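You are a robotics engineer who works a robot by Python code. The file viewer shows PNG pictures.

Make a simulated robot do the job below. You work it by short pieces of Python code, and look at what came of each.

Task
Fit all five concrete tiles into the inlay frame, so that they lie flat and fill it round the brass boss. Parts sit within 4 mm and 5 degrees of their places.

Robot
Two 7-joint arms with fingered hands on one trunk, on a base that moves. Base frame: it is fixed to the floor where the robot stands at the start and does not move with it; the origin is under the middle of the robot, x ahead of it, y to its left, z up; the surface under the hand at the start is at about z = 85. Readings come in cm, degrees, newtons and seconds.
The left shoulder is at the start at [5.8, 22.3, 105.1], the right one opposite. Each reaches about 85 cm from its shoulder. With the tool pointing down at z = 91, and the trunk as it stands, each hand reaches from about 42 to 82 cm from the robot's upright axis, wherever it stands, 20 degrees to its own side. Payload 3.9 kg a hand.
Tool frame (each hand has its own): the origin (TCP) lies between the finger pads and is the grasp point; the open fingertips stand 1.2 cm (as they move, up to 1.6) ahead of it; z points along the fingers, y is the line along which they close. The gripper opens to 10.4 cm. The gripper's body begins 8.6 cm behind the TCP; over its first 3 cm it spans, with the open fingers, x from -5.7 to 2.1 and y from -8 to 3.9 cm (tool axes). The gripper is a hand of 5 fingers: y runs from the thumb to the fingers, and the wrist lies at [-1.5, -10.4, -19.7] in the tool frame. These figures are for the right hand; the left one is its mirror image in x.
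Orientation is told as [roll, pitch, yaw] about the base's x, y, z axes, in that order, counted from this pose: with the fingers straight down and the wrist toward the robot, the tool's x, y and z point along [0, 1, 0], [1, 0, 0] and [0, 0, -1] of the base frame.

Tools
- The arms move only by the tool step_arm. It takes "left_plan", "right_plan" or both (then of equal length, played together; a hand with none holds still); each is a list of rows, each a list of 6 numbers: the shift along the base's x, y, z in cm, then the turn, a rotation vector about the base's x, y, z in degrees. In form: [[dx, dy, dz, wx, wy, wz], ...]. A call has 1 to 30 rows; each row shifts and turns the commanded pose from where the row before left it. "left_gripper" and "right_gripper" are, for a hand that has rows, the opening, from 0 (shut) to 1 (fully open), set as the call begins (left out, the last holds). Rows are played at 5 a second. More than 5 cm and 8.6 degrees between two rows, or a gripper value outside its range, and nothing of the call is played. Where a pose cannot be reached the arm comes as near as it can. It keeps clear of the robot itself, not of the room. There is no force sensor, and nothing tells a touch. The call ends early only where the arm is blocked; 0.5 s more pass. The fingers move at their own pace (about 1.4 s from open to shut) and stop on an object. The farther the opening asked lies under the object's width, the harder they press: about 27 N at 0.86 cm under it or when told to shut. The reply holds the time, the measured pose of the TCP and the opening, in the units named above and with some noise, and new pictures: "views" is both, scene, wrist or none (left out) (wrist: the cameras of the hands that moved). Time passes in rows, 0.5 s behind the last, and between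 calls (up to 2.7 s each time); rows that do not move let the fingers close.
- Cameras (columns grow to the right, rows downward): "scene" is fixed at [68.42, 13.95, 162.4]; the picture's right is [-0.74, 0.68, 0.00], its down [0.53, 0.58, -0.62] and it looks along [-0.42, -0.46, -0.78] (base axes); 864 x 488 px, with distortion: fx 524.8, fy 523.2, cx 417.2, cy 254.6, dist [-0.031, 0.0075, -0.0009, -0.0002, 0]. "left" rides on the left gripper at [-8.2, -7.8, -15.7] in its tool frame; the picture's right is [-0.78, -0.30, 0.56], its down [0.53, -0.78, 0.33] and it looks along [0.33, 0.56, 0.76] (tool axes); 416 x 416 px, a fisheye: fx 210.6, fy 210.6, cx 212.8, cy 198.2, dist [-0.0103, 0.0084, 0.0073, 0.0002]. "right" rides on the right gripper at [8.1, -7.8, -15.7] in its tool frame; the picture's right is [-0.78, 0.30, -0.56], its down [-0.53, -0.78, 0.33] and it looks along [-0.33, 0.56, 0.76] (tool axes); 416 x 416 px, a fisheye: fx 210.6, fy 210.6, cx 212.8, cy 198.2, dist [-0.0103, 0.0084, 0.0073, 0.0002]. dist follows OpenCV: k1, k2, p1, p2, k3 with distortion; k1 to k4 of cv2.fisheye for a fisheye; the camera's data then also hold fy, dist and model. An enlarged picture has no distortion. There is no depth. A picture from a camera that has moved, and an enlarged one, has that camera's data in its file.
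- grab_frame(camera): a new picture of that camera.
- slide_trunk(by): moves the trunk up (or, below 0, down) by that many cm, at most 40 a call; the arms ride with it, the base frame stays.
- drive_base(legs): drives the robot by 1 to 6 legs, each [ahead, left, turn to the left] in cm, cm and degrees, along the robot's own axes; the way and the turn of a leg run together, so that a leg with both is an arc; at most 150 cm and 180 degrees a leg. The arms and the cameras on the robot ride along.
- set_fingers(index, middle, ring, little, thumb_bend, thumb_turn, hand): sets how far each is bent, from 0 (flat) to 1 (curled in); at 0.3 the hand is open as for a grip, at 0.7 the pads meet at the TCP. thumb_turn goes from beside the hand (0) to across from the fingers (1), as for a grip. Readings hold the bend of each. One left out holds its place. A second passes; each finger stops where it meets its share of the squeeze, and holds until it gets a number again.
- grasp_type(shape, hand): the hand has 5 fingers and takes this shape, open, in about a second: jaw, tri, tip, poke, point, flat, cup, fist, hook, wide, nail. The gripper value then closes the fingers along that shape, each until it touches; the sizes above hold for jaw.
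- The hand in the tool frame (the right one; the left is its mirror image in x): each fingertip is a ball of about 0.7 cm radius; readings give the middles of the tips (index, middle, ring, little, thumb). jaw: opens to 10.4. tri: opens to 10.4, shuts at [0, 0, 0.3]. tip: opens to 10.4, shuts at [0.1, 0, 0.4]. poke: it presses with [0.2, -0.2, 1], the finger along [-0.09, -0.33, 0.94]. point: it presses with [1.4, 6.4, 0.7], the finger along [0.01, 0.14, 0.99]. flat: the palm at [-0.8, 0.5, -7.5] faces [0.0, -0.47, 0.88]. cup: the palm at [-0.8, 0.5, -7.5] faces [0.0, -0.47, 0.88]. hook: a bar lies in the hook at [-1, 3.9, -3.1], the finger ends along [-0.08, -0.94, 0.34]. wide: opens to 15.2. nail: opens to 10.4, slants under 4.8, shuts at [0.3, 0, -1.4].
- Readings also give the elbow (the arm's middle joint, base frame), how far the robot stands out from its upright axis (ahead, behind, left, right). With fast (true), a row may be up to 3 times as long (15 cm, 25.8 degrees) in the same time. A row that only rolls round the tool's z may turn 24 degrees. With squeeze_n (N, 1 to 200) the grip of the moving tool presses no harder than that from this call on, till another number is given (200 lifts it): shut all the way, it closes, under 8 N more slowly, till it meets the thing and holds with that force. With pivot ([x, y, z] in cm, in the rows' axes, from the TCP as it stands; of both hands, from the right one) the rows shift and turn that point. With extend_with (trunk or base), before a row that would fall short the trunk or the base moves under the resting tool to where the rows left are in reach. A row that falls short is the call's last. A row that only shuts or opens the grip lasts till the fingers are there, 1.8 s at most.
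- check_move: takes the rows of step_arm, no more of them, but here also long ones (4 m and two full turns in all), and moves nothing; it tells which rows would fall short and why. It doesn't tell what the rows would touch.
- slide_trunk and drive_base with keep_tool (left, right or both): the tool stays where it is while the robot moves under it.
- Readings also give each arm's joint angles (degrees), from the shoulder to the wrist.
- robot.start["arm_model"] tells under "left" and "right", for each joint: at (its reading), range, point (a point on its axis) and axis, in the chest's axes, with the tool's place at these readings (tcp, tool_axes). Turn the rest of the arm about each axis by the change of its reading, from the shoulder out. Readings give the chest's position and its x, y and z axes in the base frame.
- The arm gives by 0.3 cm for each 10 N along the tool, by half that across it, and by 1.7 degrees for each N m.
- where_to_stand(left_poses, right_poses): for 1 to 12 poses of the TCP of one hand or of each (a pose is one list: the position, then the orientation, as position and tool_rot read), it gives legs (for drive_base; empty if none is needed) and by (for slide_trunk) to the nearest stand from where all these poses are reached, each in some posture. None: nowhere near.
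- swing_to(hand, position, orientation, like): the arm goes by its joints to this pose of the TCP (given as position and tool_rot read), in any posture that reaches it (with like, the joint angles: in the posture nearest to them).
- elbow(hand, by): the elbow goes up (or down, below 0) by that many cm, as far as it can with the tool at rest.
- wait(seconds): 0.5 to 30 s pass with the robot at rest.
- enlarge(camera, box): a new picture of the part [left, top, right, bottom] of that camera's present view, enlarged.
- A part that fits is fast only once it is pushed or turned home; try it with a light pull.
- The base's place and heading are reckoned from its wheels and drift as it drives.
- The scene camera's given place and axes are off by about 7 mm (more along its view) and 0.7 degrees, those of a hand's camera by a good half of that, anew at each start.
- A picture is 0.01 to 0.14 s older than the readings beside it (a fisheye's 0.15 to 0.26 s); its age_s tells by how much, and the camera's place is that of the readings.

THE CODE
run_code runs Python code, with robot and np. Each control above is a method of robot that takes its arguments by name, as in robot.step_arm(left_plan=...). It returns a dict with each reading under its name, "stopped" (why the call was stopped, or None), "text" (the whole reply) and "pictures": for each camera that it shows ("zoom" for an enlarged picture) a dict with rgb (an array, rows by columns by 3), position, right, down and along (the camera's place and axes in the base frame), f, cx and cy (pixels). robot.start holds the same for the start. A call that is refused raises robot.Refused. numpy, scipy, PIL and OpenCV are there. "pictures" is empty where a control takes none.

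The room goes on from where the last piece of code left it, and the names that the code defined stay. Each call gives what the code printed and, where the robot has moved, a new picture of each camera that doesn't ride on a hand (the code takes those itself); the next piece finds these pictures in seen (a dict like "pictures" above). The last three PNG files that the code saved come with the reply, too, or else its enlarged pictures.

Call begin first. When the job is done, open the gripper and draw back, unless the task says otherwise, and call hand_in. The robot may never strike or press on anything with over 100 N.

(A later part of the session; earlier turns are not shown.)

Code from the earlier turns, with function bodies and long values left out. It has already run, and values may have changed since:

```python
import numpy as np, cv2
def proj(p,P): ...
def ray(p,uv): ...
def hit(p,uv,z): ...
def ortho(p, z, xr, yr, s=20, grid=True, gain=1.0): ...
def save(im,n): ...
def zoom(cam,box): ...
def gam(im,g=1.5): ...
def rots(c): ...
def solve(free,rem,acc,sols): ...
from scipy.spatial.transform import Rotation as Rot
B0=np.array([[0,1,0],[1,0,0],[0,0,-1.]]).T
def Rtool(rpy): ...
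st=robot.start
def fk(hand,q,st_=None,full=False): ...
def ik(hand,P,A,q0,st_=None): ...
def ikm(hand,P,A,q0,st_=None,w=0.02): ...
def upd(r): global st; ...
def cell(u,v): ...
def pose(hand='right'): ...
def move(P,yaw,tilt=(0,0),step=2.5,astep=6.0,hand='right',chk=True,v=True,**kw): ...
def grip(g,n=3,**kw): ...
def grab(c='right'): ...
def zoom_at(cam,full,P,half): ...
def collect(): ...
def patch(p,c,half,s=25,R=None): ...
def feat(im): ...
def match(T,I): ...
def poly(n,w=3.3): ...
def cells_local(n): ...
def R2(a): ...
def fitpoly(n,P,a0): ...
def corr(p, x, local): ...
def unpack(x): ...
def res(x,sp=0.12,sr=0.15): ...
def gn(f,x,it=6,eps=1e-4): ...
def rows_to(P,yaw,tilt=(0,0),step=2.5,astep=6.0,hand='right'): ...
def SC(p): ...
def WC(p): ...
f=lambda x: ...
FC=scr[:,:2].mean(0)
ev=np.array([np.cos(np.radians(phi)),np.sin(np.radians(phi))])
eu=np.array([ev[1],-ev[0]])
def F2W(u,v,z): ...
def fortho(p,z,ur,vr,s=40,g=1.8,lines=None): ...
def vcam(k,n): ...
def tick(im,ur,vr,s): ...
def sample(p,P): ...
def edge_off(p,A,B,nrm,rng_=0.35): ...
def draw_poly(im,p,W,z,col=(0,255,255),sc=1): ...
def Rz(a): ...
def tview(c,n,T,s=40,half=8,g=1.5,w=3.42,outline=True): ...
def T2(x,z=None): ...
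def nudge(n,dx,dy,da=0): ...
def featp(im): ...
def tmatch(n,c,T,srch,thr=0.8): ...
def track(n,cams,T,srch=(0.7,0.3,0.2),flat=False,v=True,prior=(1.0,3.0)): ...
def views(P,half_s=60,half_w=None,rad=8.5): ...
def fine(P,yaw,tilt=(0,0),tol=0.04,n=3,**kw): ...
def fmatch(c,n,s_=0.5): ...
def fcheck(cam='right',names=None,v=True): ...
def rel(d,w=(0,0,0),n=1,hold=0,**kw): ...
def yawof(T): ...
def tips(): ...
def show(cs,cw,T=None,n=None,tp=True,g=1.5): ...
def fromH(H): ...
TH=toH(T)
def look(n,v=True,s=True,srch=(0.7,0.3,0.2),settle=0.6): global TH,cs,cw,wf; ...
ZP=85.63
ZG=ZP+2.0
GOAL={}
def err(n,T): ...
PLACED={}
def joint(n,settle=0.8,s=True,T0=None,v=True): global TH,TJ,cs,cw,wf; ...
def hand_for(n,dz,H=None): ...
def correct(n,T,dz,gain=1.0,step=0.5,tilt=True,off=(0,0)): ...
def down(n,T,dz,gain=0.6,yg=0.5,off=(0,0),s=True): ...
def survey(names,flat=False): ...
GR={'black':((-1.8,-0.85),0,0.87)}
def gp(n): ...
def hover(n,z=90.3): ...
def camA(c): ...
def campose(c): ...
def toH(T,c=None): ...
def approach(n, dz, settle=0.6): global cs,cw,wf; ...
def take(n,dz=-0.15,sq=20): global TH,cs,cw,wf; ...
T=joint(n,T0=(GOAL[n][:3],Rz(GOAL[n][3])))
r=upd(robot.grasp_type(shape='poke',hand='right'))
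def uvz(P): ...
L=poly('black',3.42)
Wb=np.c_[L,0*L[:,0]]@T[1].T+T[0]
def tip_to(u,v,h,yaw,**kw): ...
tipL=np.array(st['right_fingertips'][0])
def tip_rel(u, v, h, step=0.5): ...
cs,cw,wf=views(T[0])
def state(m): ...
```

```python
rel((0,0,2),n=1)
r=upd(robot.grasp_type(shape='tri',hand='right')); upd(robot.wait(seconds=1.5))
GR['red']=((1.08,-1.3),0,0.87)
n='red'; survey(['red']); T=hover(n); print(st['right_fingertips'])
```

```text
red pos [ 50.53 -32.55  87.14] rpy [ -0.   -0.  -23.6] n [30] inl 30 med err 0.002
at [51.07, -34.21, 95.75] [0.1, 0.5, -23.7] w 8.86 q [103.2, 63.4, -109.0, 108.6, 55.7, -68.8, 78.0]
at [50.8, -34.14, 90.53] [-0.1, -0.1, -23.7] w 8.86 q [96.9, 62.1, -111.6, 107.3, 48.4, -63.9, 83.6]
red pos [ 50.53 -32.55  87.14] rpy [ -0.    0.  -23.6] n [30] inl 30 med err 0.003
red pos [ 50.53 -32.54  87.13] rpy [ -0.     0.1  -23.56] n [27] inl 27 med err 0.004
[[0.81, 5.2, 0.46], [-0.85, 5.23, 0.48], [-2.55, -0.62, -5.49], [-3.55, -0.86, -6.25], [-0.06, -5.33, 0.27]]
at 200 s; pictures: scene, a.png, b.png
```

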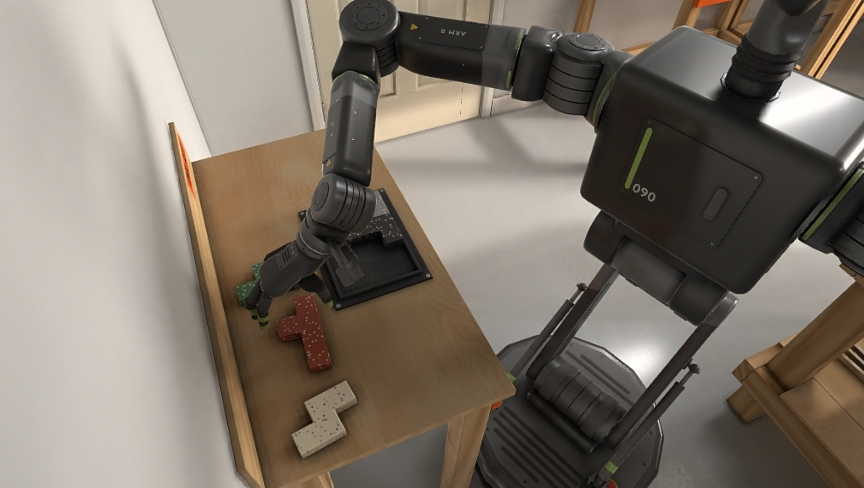

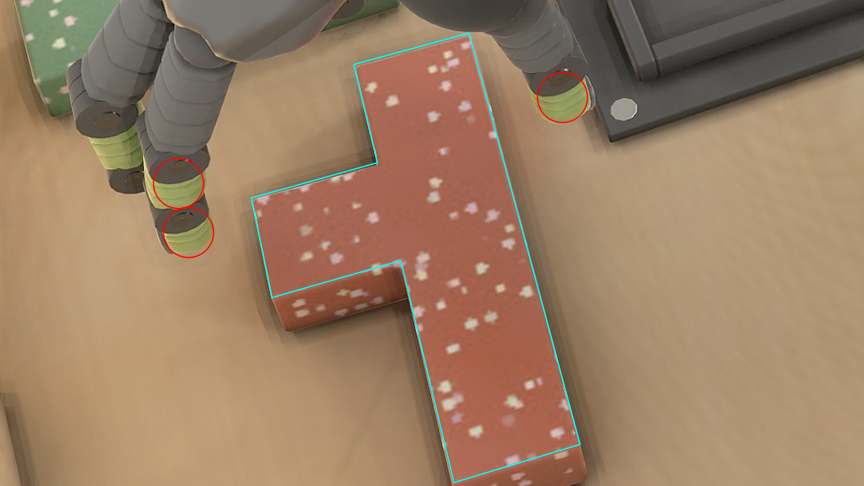

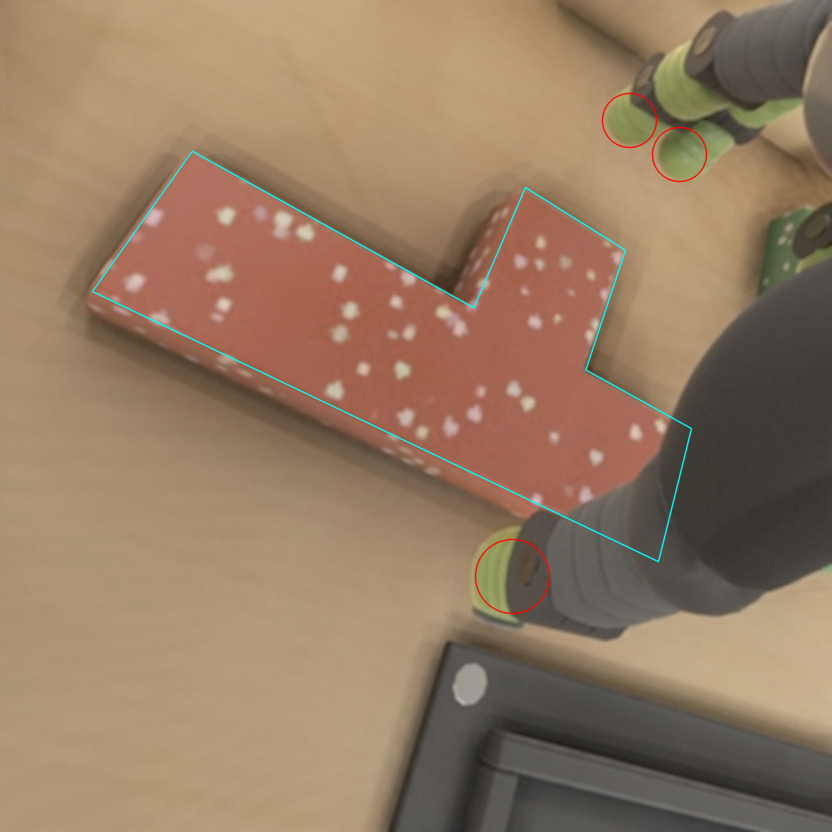

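```python
GR['red']=((1.08,-1.36),0,0.87)
Tw,Ts=take(n,dz=-0.15,sq=27)
for i in range(2): look(n,s=False,settle=2)
p,e=hand_for(n,0); print(p,e)
```

```text
offset [ 0.17 -0.02 -3.45] [ 0.2  -0.03  0.06]
offset [ 0.03  0.08 -1.61] [ 0.11 -0.07  0.04]
before closing [ 1.38 -1.02 -0.08]
6.0 [[0.87, 4.1, 0.39], [-0.88, 4.03, 0.43], [-2.59, -0.58, -6.44], [-3.68, -0.63, -6.92], [-0.03, -3.87, 0.3]]
red pos [ 50.52 -32.42  87.09] rpy [ -0.09   0.21 -23.6 ] n [22] inl 22 med err 0.004
  in hand [ 1.38 -1.   -0.08] [0.09 0.19 0.1 ]
red pos [ 50.52 -32.55  87.13] rpy [ -0.08   0.13 -23.65] n [25] inl 25 med err 0.003
red pos [ 50.55 -32.54  88.86] rpy [ -2.48  -0.24 -23.33] n [22] inl 22 med err 0.004
  in hand [ 1.4  -1.03  0.02] [-2.26 -0.2   0.34]
red pos [ 50.62 -32.62  88.84] rpy [ -2.48  -0.37 -23.33] n [26] inl 26 med err 0.003
red pos [ 50.6  -32.52  88.86] rpy [ -1.95  -0.08 -24.38] n [22] inl 22 med err 0.004
  in hand [ 1.43 -0.99  0.  ] [-1.73 -0.05 -0.72]
red pos [ 50.65 -32.6   88.83] rpy [ -1.94  -0.29 -24.23] n [27] inl 27 med err 0.004
red pos [ 50.52 -32.6   88.86] rpy [ -2.14   0.1  -22.86] n [22] inl 22 med err 0.004
  in hand [ 1.32 -1.03  0.  ] [-1.92  0.12  0.8 ]
red pos [ 50.58 -32.7   88.85] rpy [-2.080e+00  1.000e-02 -2.259e+01] n [26] inl 26 med err 0.004
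[ 35.2370767  -41.5977207   87.58881684] [ 1.92533293e+00 -9.62889700e-02  1.59317144e+02]
at 213 s; pictures: scene, a.png, b.png
```

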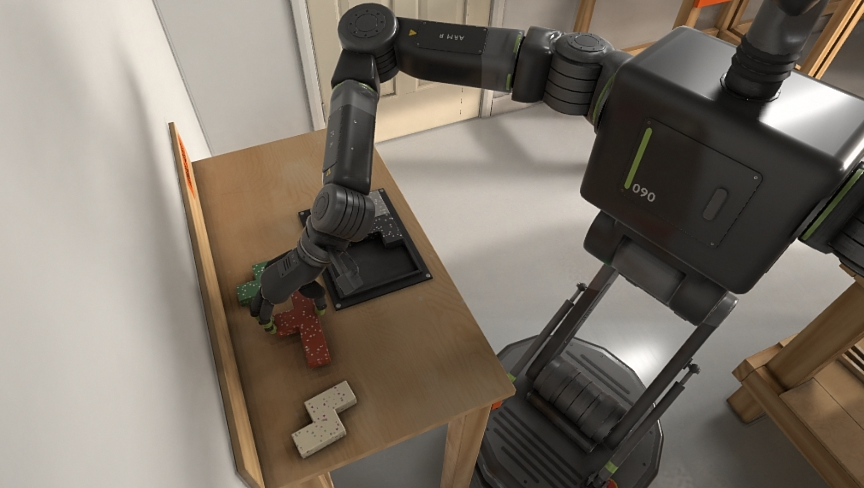

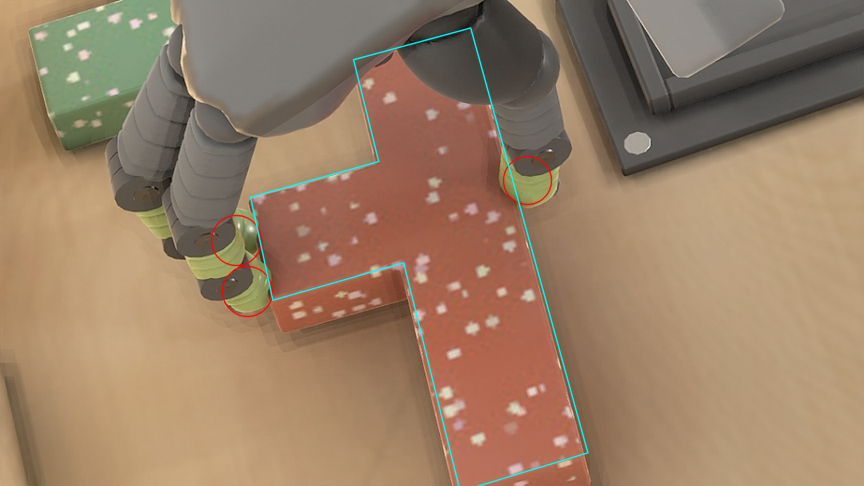

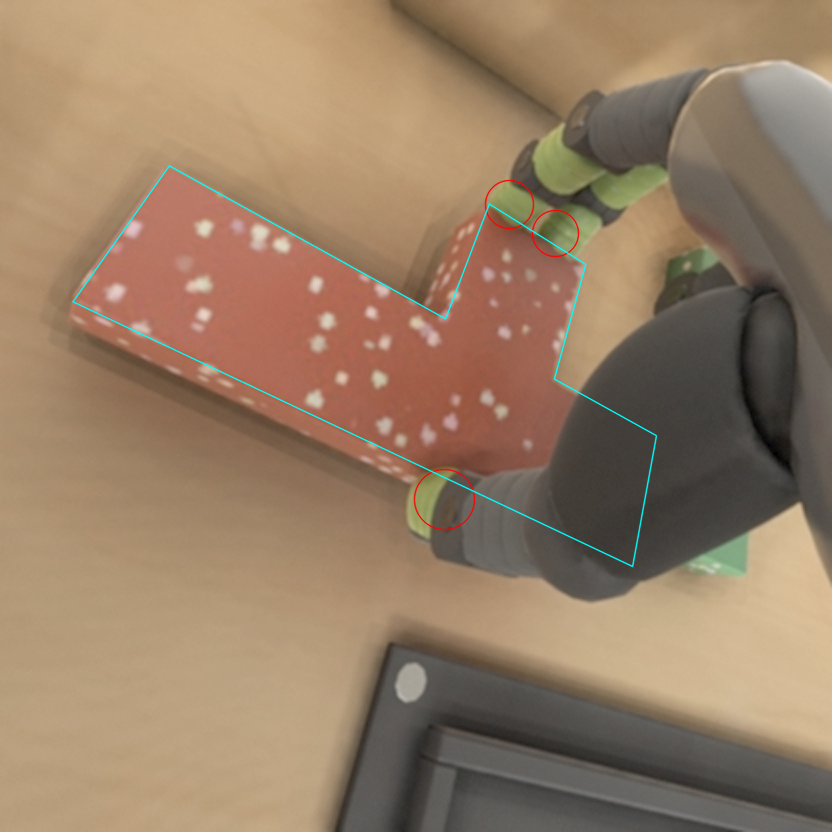

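```python
def wob(k=8):
    out=[]
    for i in range(k):
        look(n,v=False,s=False,settle=0.5,srch=(0.4,0.2)); out.append(Rot.from_matrix(B0@TH[1]).as_euler('xyz',degrees=True))
    print(np.round(np.array(out).T,1),TH[0].round(2),st['right_width'])
wob()
grip(0.0,3,squeeze_n=16); wob()
```

```text
[[-1.9 -1.7 -1.6 -1.3 -1.3 -1.3 -1.3 -1.3]
 [ 0.2  0.2  0.2  0.2  0.2  0.2  0.1  0.2]
 [ 1.1  1.   0.9 -0.4 -0.4 -0.4 -0.4 -0.4]] [ 1.45 -1.02 -0.01] 5.72
[[-1.5 -1.4 -1.4 -1.9 -1.9 -2.  -2.  -2. ]
 [ 0.1  0.1  0.1  0.2  0.3  0.3  0.3  0.3]
 [ 0.2  0.3  0.3 -0.6 -0.6 -0.6 -0.5  0.2]] [ 1.37 -1.05  0.  ] 6.28
at 222 s; pictures: scene, 709_zoom.png, 712_zoom.png, 713_zoom.png
```

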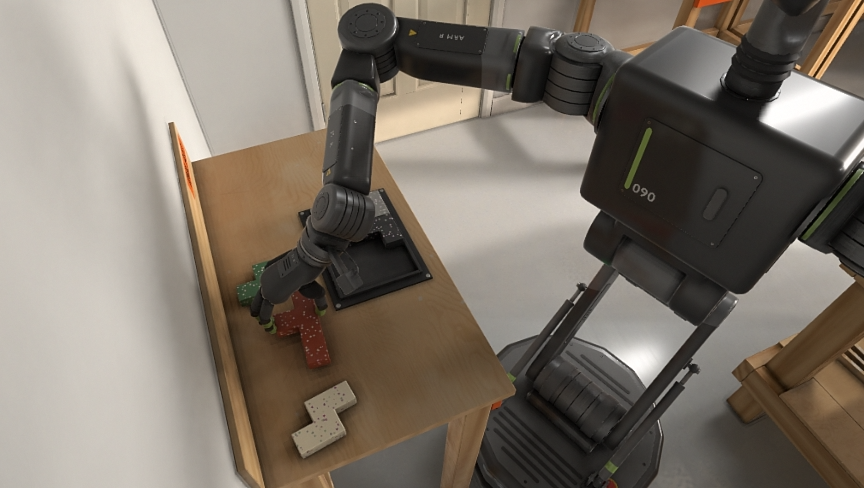

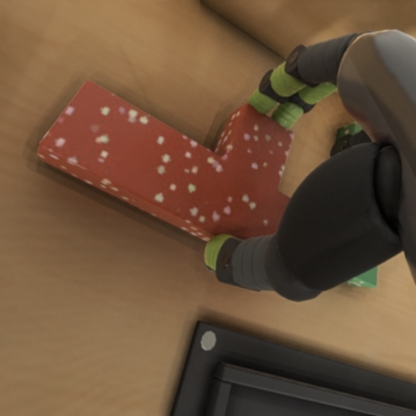

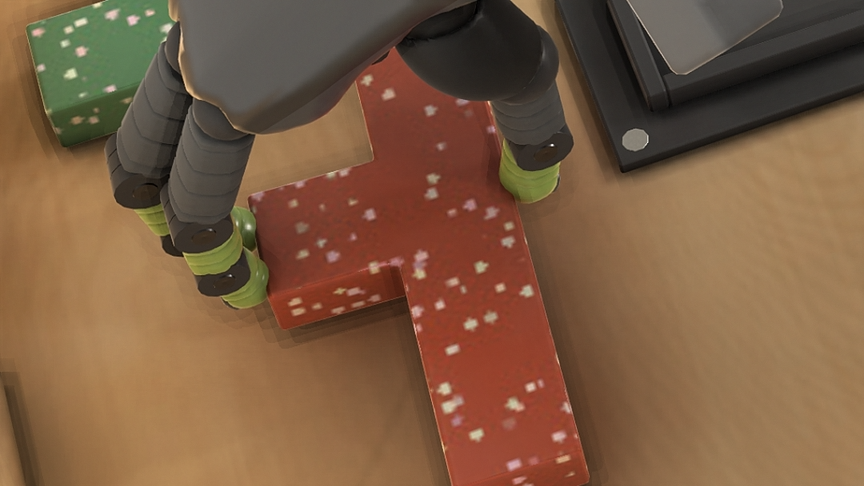

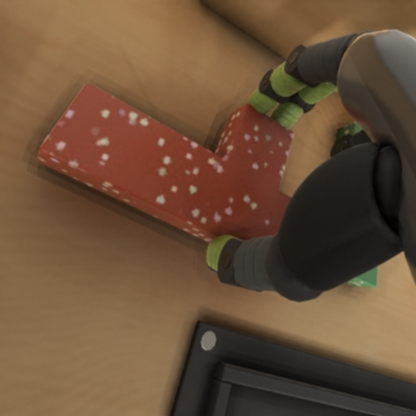

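```python
rel((0,0,4.5),n=4,squeeze_n=18)
p,e=hand_for(n,5.5); print(p,e)
rows=rows_to(p,e[2],e[:2],step=1.5,astep=6.5); print(len(rows)); 
print(robot.check_move(right_plan=rows[:30])['text'])
p0=pose()[0]; pm=(p0+p)/2; 
move([41,-38,p[2]],68,step=1.5,astep=4.5)
look(n,s=False)
p,e=hand_for(n,5.5); move(p,e[2],e[:2],step=1.5,astep=4.5)
T=joint(n)
```

```text
[ 35.21875745 -41.54727564  93.0917848 ] [  2.0207335   -0.33958147 159.86564874]
29
every row is in reach
right fingertips at the last pose, as now bent (base frame): [[31.3, -40.8, 93.0], [31.8, -39.3, 92.9], [36.7, -39.0, 99.8], [37.2, -37.9, 100.2], [39.1, -42.8, 93.0]]
at [41.02, -38.02, 93.09] [0.0, -0.2, 67.9] w 6.23 q [95.8, 80.3, -105.0, 95.9, 123.4, -59.0, -65.1]
red pos [ 39.27 -38.52  93.02] rpy [-3.29  0.1  67.15] n [23] inl 23 med err 0.004
  in hand [ 1.42 -1.05  0.05] [-3.2   0.3  -0.53]
red pos [ 39.26 -38.5   92.99] rpy [-3.26  0.07 67.25] n [8] inl 8 med err 0.004
at [35.23, -41.58, 93.13] [2.9, -0.3, 160.5] w 6.23 q [93.8, 64.7, -103.7, 85.4, 114.0, -108.7, -137.8]
du 0.04 dv 0.08 dz 5.57 | tilt u 0.25 v 0.76 yaw 0.96 | bottom corners: du -0.03..0.09 dv -0.02..0.22 dz 5.47..5.67
    n w/s 20 13 ['s0', 's1', 's2', 's3'] out 0 sd [0.008 0.012 0.015] cam [-0.04 -0.02  0.03  0.03  0.07  0.02] inhand [ 1.38 -1.06  0.09] [-4.   0.4 -0. ] w 6.23
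at 234 s; pictures: scene, a.png, b.png
```

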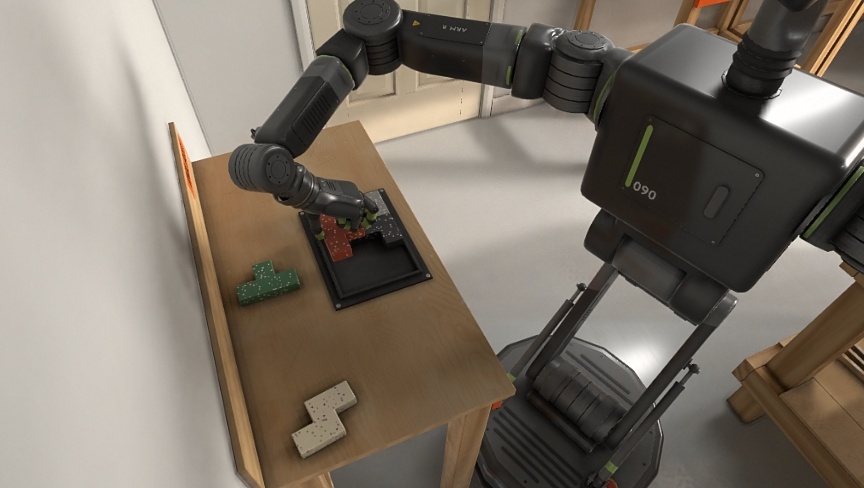

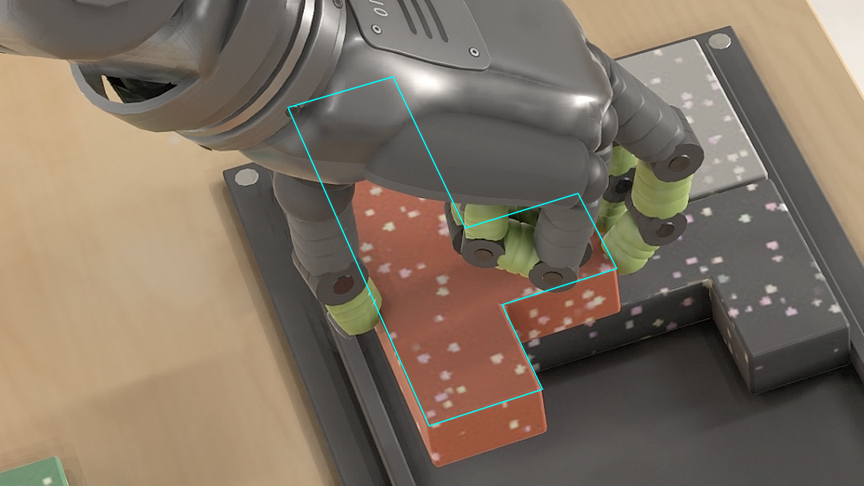

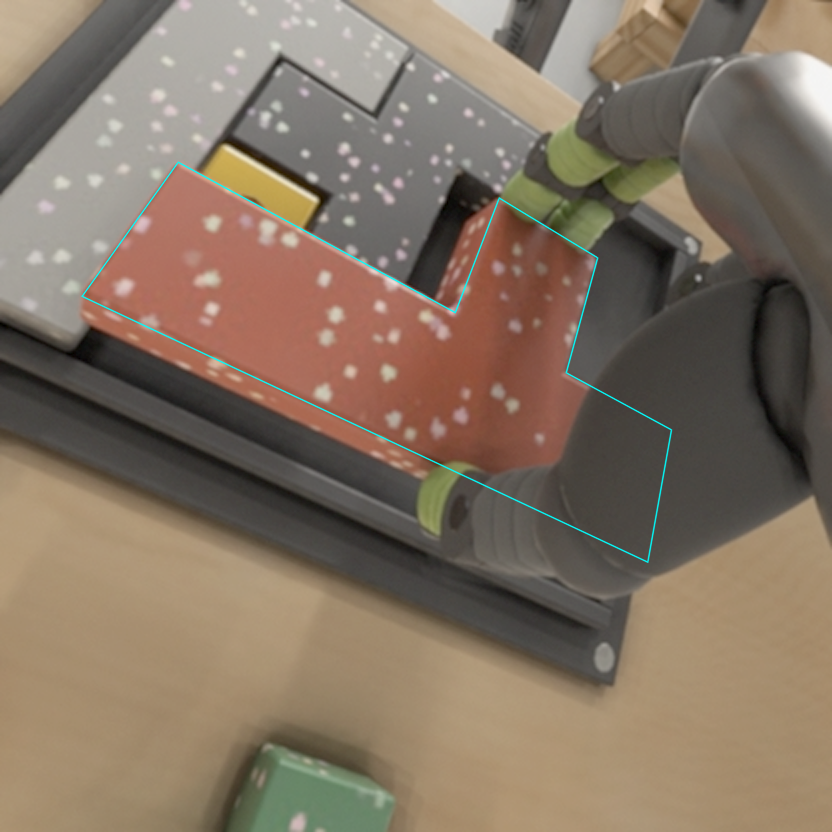

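```python
correct(n,T,3.0,off=(-0.2,0.08)); T=joint(n,s=False)
T=down(n,T,2.4,gain=0.9,yg=0.6,off=(-0.2,0.1),s=False)
T=joint(n)
```

```text
du -0.29 dv 0.18 dz 2.96 | tilt u -0.02 v -0.05 yaw -0.05 | bottom corners: du -0.29..-0.29 dv 0.17..0.18 dz 2.95..2.97
    n w/s 20 12 ['s1', 's2', 's3', 'boss'] out 0 sd [0.007 0.009 0.014] cam [-0.19  0.05  0.02  0.01 -0.05 -0.07] inhand [ 1.37 -1.05  0.1 ] [-4.   0.3  0. ] w 6.23
du -0.23 dv 0.07 dz 2.39 | tilt u -0.07 v -0.06 yaw -0.08 | bottom corners: du -0.23..-0.22 dv 0.05..0.07 dz 2.39..2.40
    n w/s 20 12 ['s1', 's2', 's3', 'boss'] out 0 sd [0.007 0.009 0.014] cam [-0.02 -0.04  0.15 -0.05  0.04  0.01] inhand [ 1.37 -1.05  0.1 ] [-4.1  0.3  0. ] w 6.23
du -0.23 dv 0.07 dz 2.39 | tilt u -0.08 v -0.06 yaw -0.08 | bottom corners: du -0.23..-0.22 dv 0.05..0.07 dz 2.38..2.40
    n w/s 20 12 ['s1', 's2', 's3', 'boss'] out 0 sd [0.007 0.009 0.014] cam [-0.02 -0.05  0.15 -0.05  0.04  0.  ] inhand [ 1.37 -1.05  0.1 ] [-4.   0.3  0. ] w 6.23
at 240 s; pictures: scene, a.png, b.png
```

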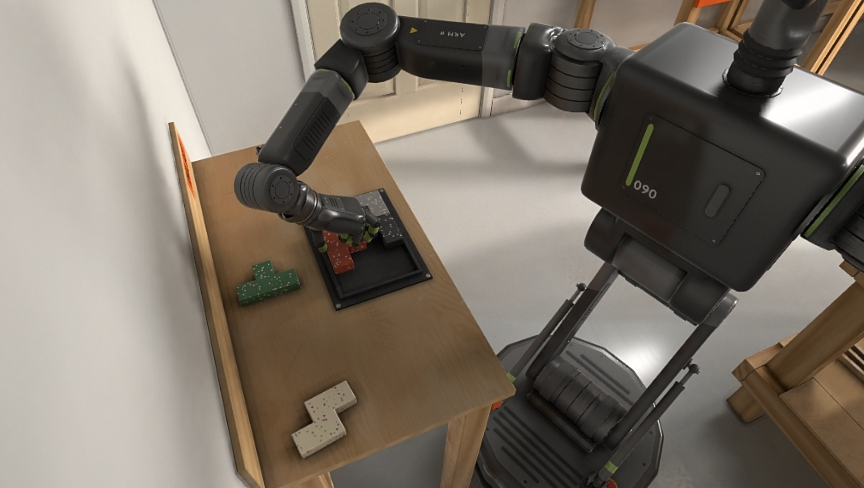

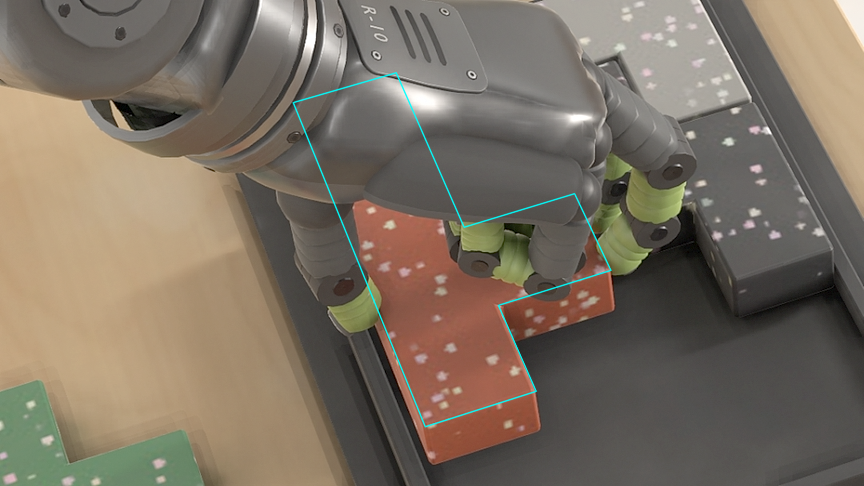

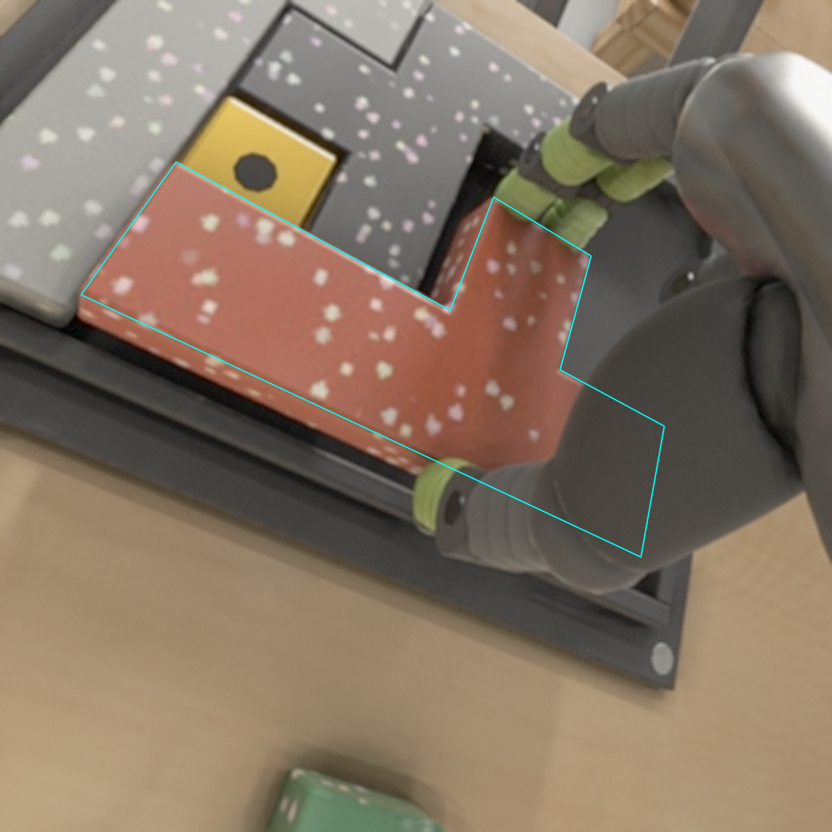

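```python
T=down(n,T,1.4,gain=0.0,yg=0.0,s=False)
if T[0][2]-ZG<1.6:
    T=down(n,T,1.05,gain=0.9,yg=0.5,off=(-0.2,-0.05),s=False)
    d=T[0][:2]-GOAL[n][:2]
    if d@ev<0.06: T=down(n,T,0.45,gain=0.0,yg=0.0)
    else: T=down(n,T,1.05,gain=1,yg=0.5,off=(-0.2,-0.05))
```

```text
du -0.22 dv -0.02 dz 1.32 | tilt u -0.05 v -0.03 yaw -0.06 | bottom corners: du -0.22..-0.22 dv -0.03..-0.01 dz 1.31..1.32
    n w/s 20 12 ['s1', 's2', 's3', 'boss'] out 0 sd [0.007 0.008 0.014] cam [-0.11 -0.02  0.07 -0.06  0.   -0.07] inhand [ 1.38 -1.06  0.1 ] [-4.1  0.3  0. ] w 6.23
du -0.21 dv 0.00 dz 1.20 | tilt u 0.05 v 0.05 yaw -0.06 | bottom corners: du -0.22..-0.21 dv -0.00..0.01 dz 1.19..1.20
    n w/s 20 12 ['s1', 's2', 's3', 'boss'] out 0 sd [0.007 0.008 0.014] cam [-0.09 -0.1  -0.05 -0.05 -0.14 -0.03] inhand [ 1.37 -1.06  0.1 ] [-4.1  0.3  0. ] w 6.23
du -0.19 dv 0.02 dz 0.27 | tilt u -0.13 v 0.34 yaw 0.44 | bottom corners: du -0.22..-0.17 dv -0.04..0.07 dz 0.22..0.32
    n w/s 19 12 ['s1', 's2', 's3', 'boss'] out 0 sd [0.007 0.008 0.013] cam [-0.14 -0.08 -0.05 -0.06 -0.05 -0.07] inhand [ 1.4  -1.07  0.1 ] [-4.5  0.3  0.5] w 6.2
at 246 s; pictures: scene, a.png, b.png
```

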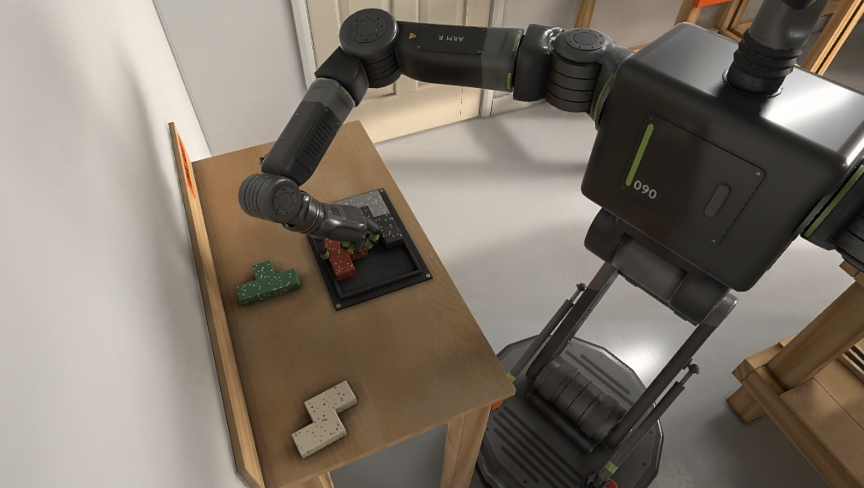

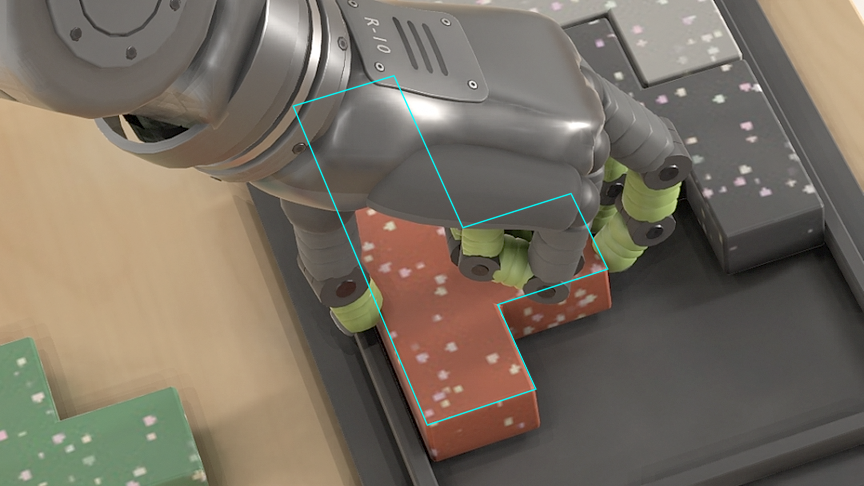

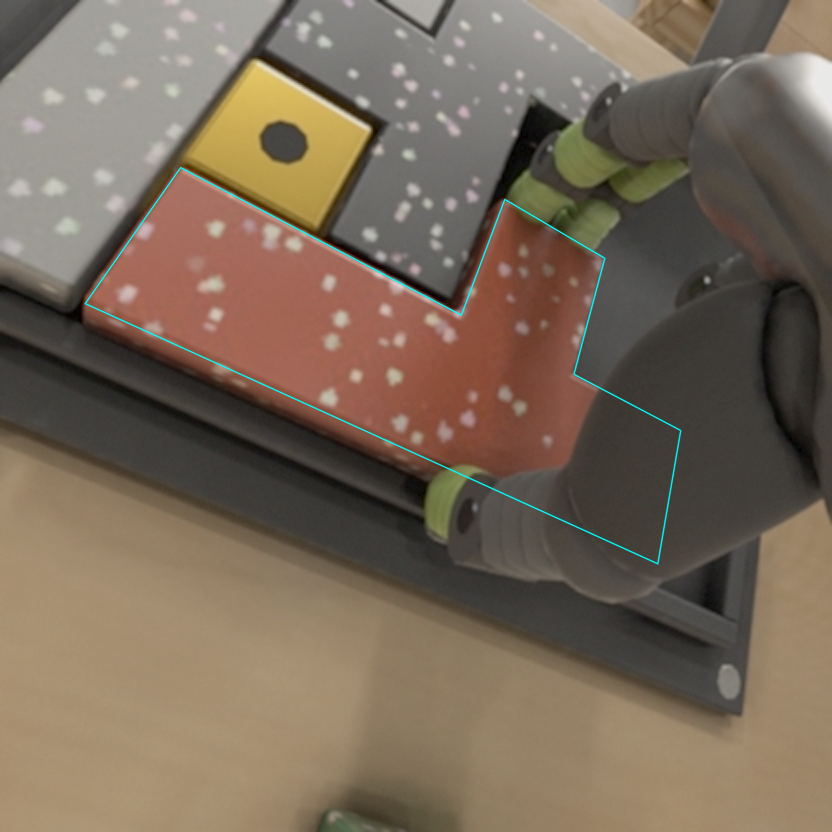

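```python
T=down(n,T,0.1,gain=1.0,yg=0.4,off=(0.08,0.05),s=False)
T=down(n,T,0.03,gain=1.0,yg=0.4,off=(0.12,0.06),s=False)
survey(['black','grey'])
```

```text
du 0.04 dv 0.02 dz 0.09 | tilt u 0.08 v -0.65 yaw -0.64 | bottom corners: du 0.01..0.09 dv -0.06..0.10 dz 0.01..0.17
    n w/s 20 12 ['s1', 's2', 's3', 'boss'] out 0 sd [0.007 0.008 0.013] cam [ 0.02 -0.04  0.03 -0.04 -0.12 -0.08] inhand [ 1.39 -1.07  0.09] [-3.4  0.4 -0.2] w 6.2
du 0.09 dv 0.04 dz 0.01 | tilt u -0.12 v -0.07 yaw -0.61 | bottom corners: du 0.04..0.12 dv -0.04..0.11 dz -0.00..0.02
    n w/s 20 12 ['s1', 's2', 's3', 'boss'] out 0 sd [0.007 0.008 0.013] cam [-0.17 -0.12  0.04 -0.09 -0.02 -0.08] inhand [ 1.37 -1.06  0.1 ] [-3.9  0.4 -0.2] w 6.2
black du -0.07 dv -0.04 dz 0.02 | tilt u 0.00 v 0.00 yaw -0.48 | bottom corners: du -0.11..-0.02 dv -0.09..0.00 dz 0.02..0.02
grey du -0.03 dv -0.05 dz 0.02 | tilt u 0.00 v 0.00 yaw -0.27 | bottom corners: du -0.05..0.01 dv -0.06..-0.03 dz 0.02..0.02
at 249 s; pictures: scene, 824_zoom.png, 825_zoom.png, 826_zoom.png
```

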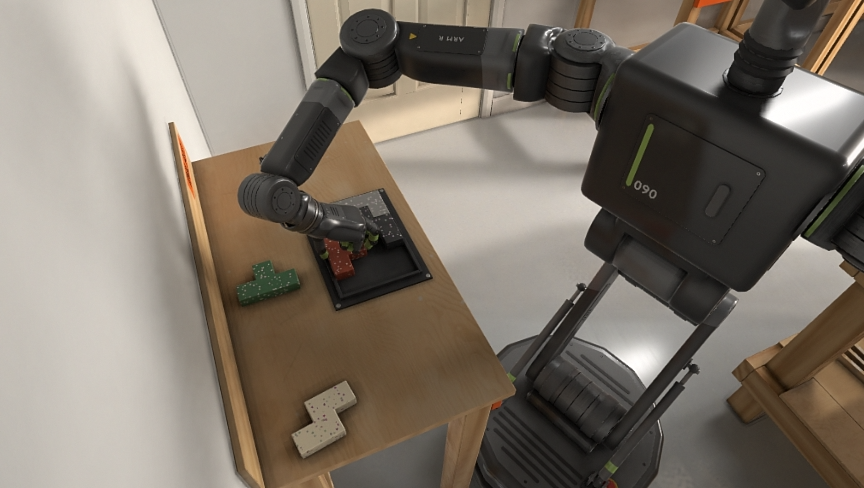

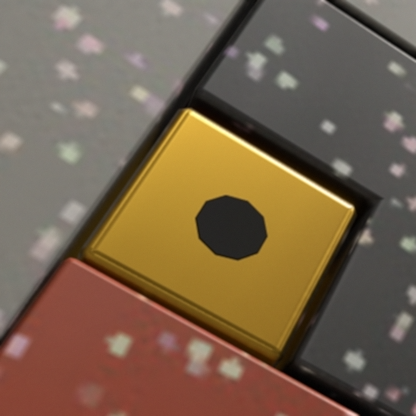

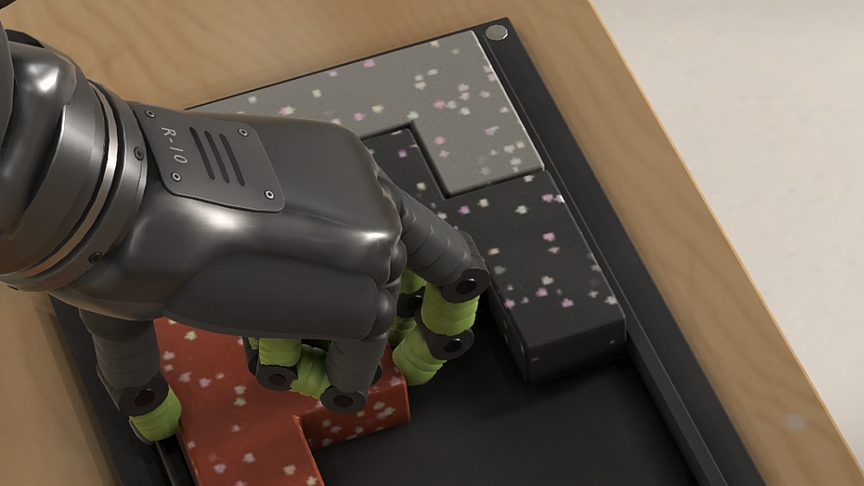

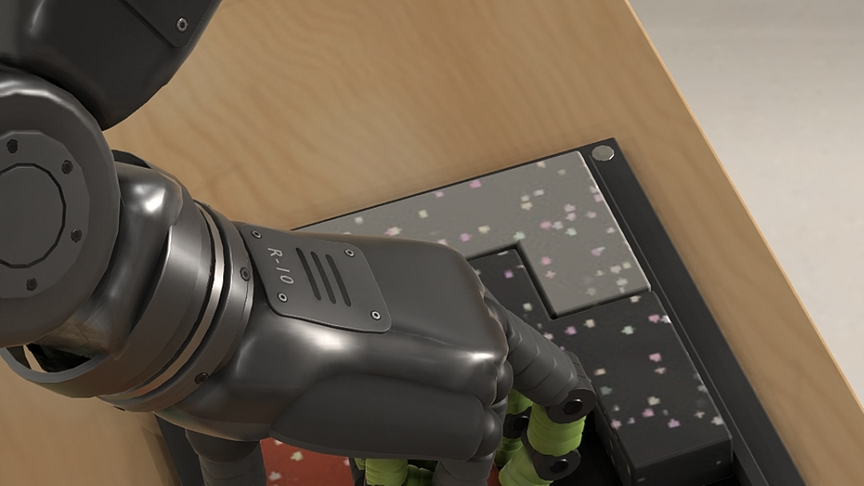

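```python
grip(0.76,6); print(st['right_width'])
rel((0,0,3),n=6); rel((0,0,6),n=3)
PLACED[n]=T
move([44,-30,98],79,step=2,astep=5)
survey(['red','black','grey','white','green']); fcheck('scene')
c=SC(zoom('scene',[290,175,440,320])); save(fortho(c,ZG,(-14,14),(-10,10),s=36,g=1.5),'a.png')
```

```text
7.91
at [44.24, -29.79, 97.66] [0.2, 0.1, 78.8] w 7.9 q [95.1, 68.4, -96.3, 95.0, 122.5, -65.6, -60.0]
track lost [3]
black du -0.06 dv -0.03 dz 0.02 | tilt u 0.00 v 0.00 yaw -0.61 | bottom corners: du -0.11..0.00 dv -0.09..0.02 dz 0.02..0.02
grey du -0.02 dv -0.05 dz 0.02 | tilt u 0.00 v 0.00 yaw -0.29 | bottom corners: du -0.06..0.02 dv -0.06..-0.03 dz 0.02..0.02
white pos [ 57.41 -18.3   87.14] rpy [ -0.     0.   -11.28] n [24] inl 24 med err 0.003
green pos [ 50.02 -45.56  87.14] rpy [  0.    -0.   -20.22] n [25] inl 25 med err 0.002
scene {'s0': [0.01, 0.03], 's1': [0.02, 0.04], 's3': [-0.01, 0.01], 'boss': [0.01, 0.02]}
at 258 s; pictures: scene, a.png
```

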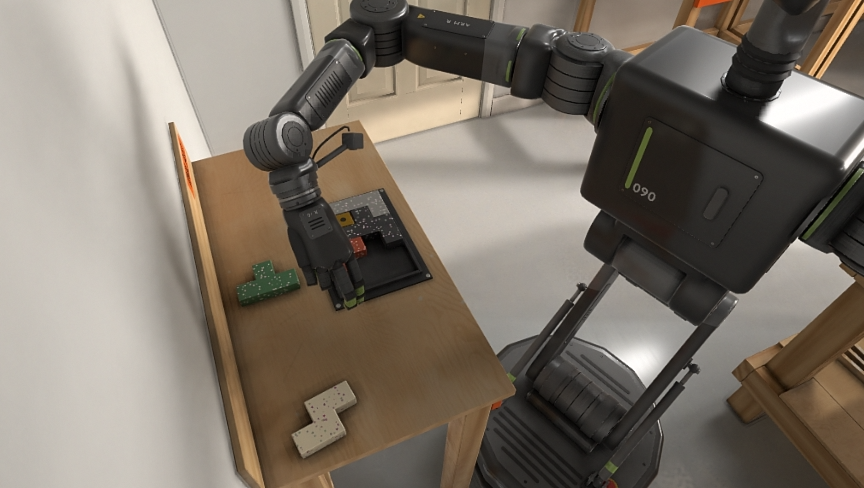

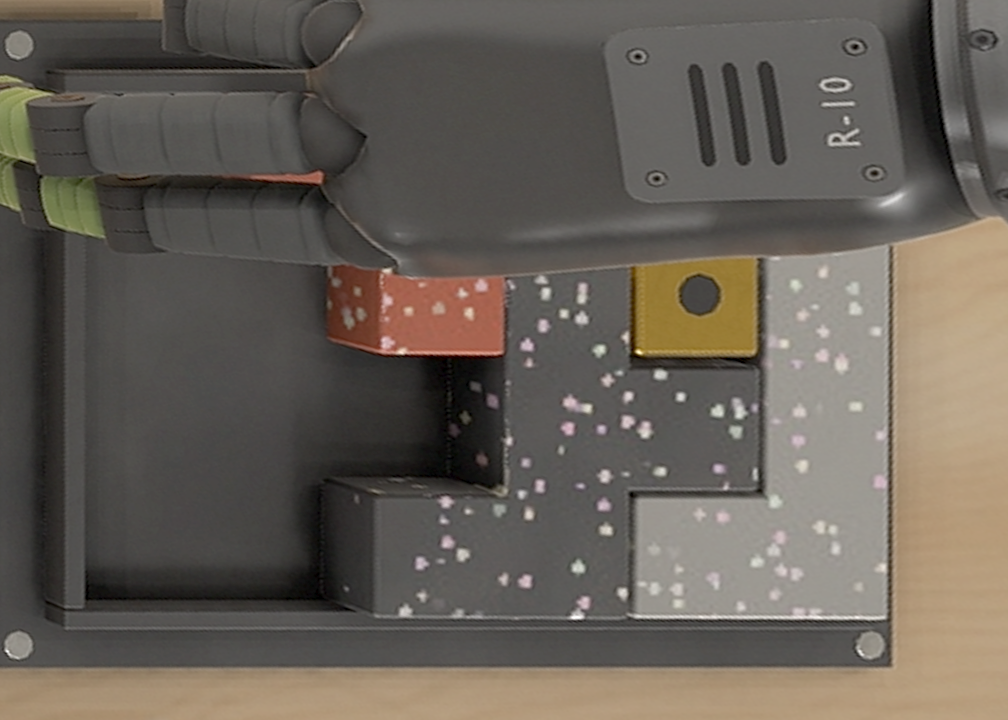

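```python
GR['white']=((-0.15,0),90,0.87)
n='white'; T=hover(n); survey(['red'])
```

```text
at [57.45, -18.16, 95.91] [-0.3, -0.2, 78.8] w 8.96 q [92.1, 38.0, -94.1, 65.6, 123.1, -64.3, -59.7]
at [57.14, -18.26, 90.39] [-0.1, -0.1, 78.8] w 8.96 q [86.0, 37.5, -94.6, 64.2, 122.4, -60.1, -63.5]
white pos [ 57.41 -18.31  87.14] rpy [  0.    -0.   -11.25] n [7] inl 7 med err 0.007
white pos [ 57.51 -18.25  87.09] rpy [  0.31  -0.03 -11.19] n [22] inl 22 med err 0.004
red du 0.08 dv 0.07 dz 0.02 | tilt u -0.00 v 0.00 yaw -0.31 | bottom corners: du 0.06..0.10 dv 0.03..0.11 dz 0.02..0.02
at 263 s; pictures: scene, a.png, b.png
```

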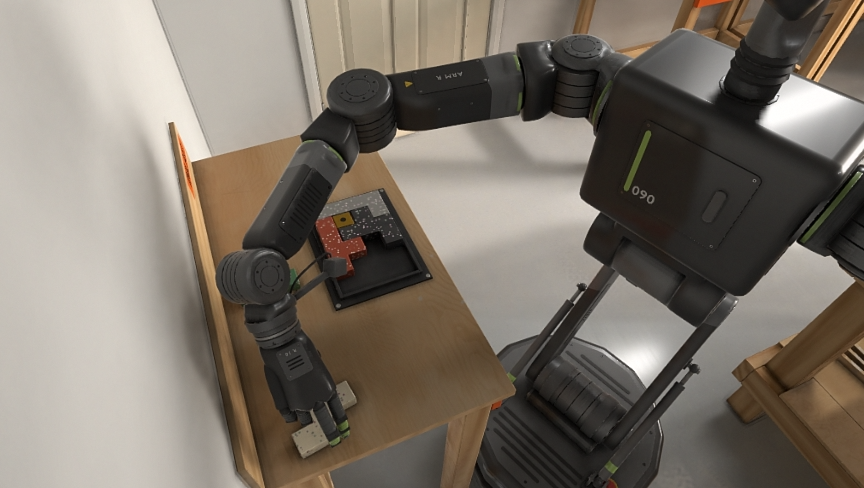

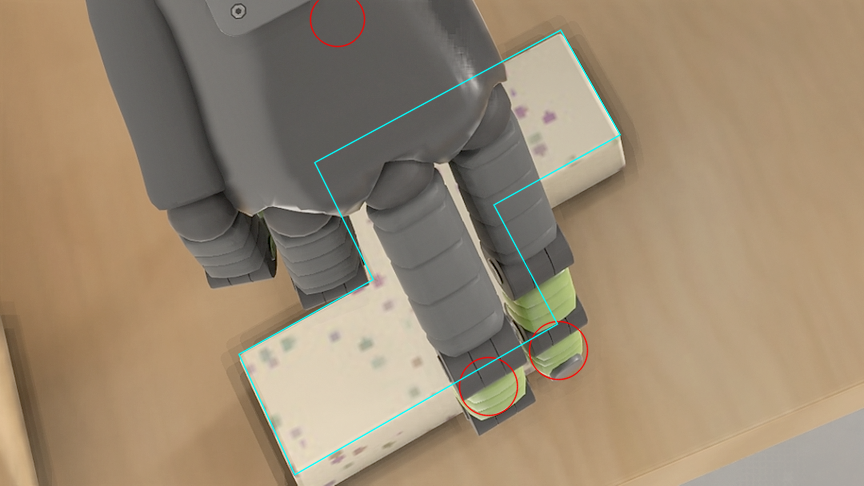

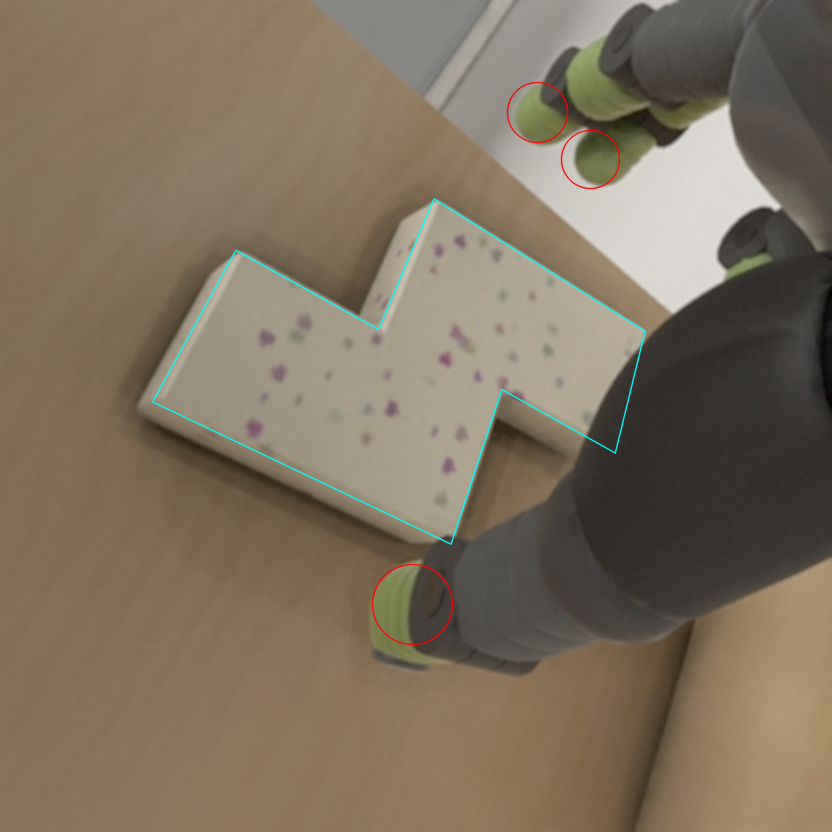

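```python
Tw,Ts=take(n,dz=-0.15,sq=17)
rel((0,0,4.5),n=4)
p,e=hand_for(n,5.5); print(p,e)
rows=rows_to(p,e[2],e[:2],step=1.5,astep=4.5)
print(len(rows),robot.check_move(right_plan=rows+[[0,0,-5.5,0,0,0]])['text'])
```

```text
offset [ 0.13  0.07 -3.39] [-0.08  0.14 -0.02]
offset [-0.07  0.05 -1.72] [-0.03  0.16 -0.  ]
before closing [-0.21 -0.02 -0.28]
6.4 [[0.89, 4.0, 0.39], [-0.96, 3.94, 0.43], [-2.45, -0.59, -6.43], [-3.69, -0.69, -6.99], [-0.01, -4.04, 0.33]]
white pos [ 57.48 -18.22  87.04] rpy [  0.36  -0.21 -11.11] n [16] inl 16 med err 0.005
  in hand [-0.2  -0.04 -0.28] [  0.36  -0.12 -89.97]
white pos [ 57.41 -18.34  87.11] rpy [  0.33  -0.18 -11.11] n [4] inl 4 med err 0.009
white pos [ 57.4  -18.3   89.15] rpy [  0.51   0.53 -11.34] n [17] inl 17 med err 0.005
  in hand [-0.19 -0.05 -0.27] [  0.45   0.56 -90.18]
white pos [ 57.39 -18.33  89.17] rpy [  0.49   0.55 -11.36] n [4] inl 4 med err 0.008
[ 29.76718701 -35.47394368  92.85663181] [ -0.55561475   0.45618718 -19.69704912]
23 right hand would fall short: row 21, 22, 23, 24 (row 21: joint 4 at its end (1 is at the shoulder); short by 0.4 cm and 1.0 degrees; the last pose is in reach with the trunk moved by 5.0 cm; with extend_with the robot looks for a place from which the rows are in reach)
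right fingertips at the last pose, as now bent (base frame): [[33.7, -36.2, 87.1], [33.1, -37.9, 87.1], [28.5, -38.0, 94.1], [27.9, -39.0, 94.6], [25.9, -34.3, 87.3]]
at 273 s; pictures: scene, a.png, b.png
```

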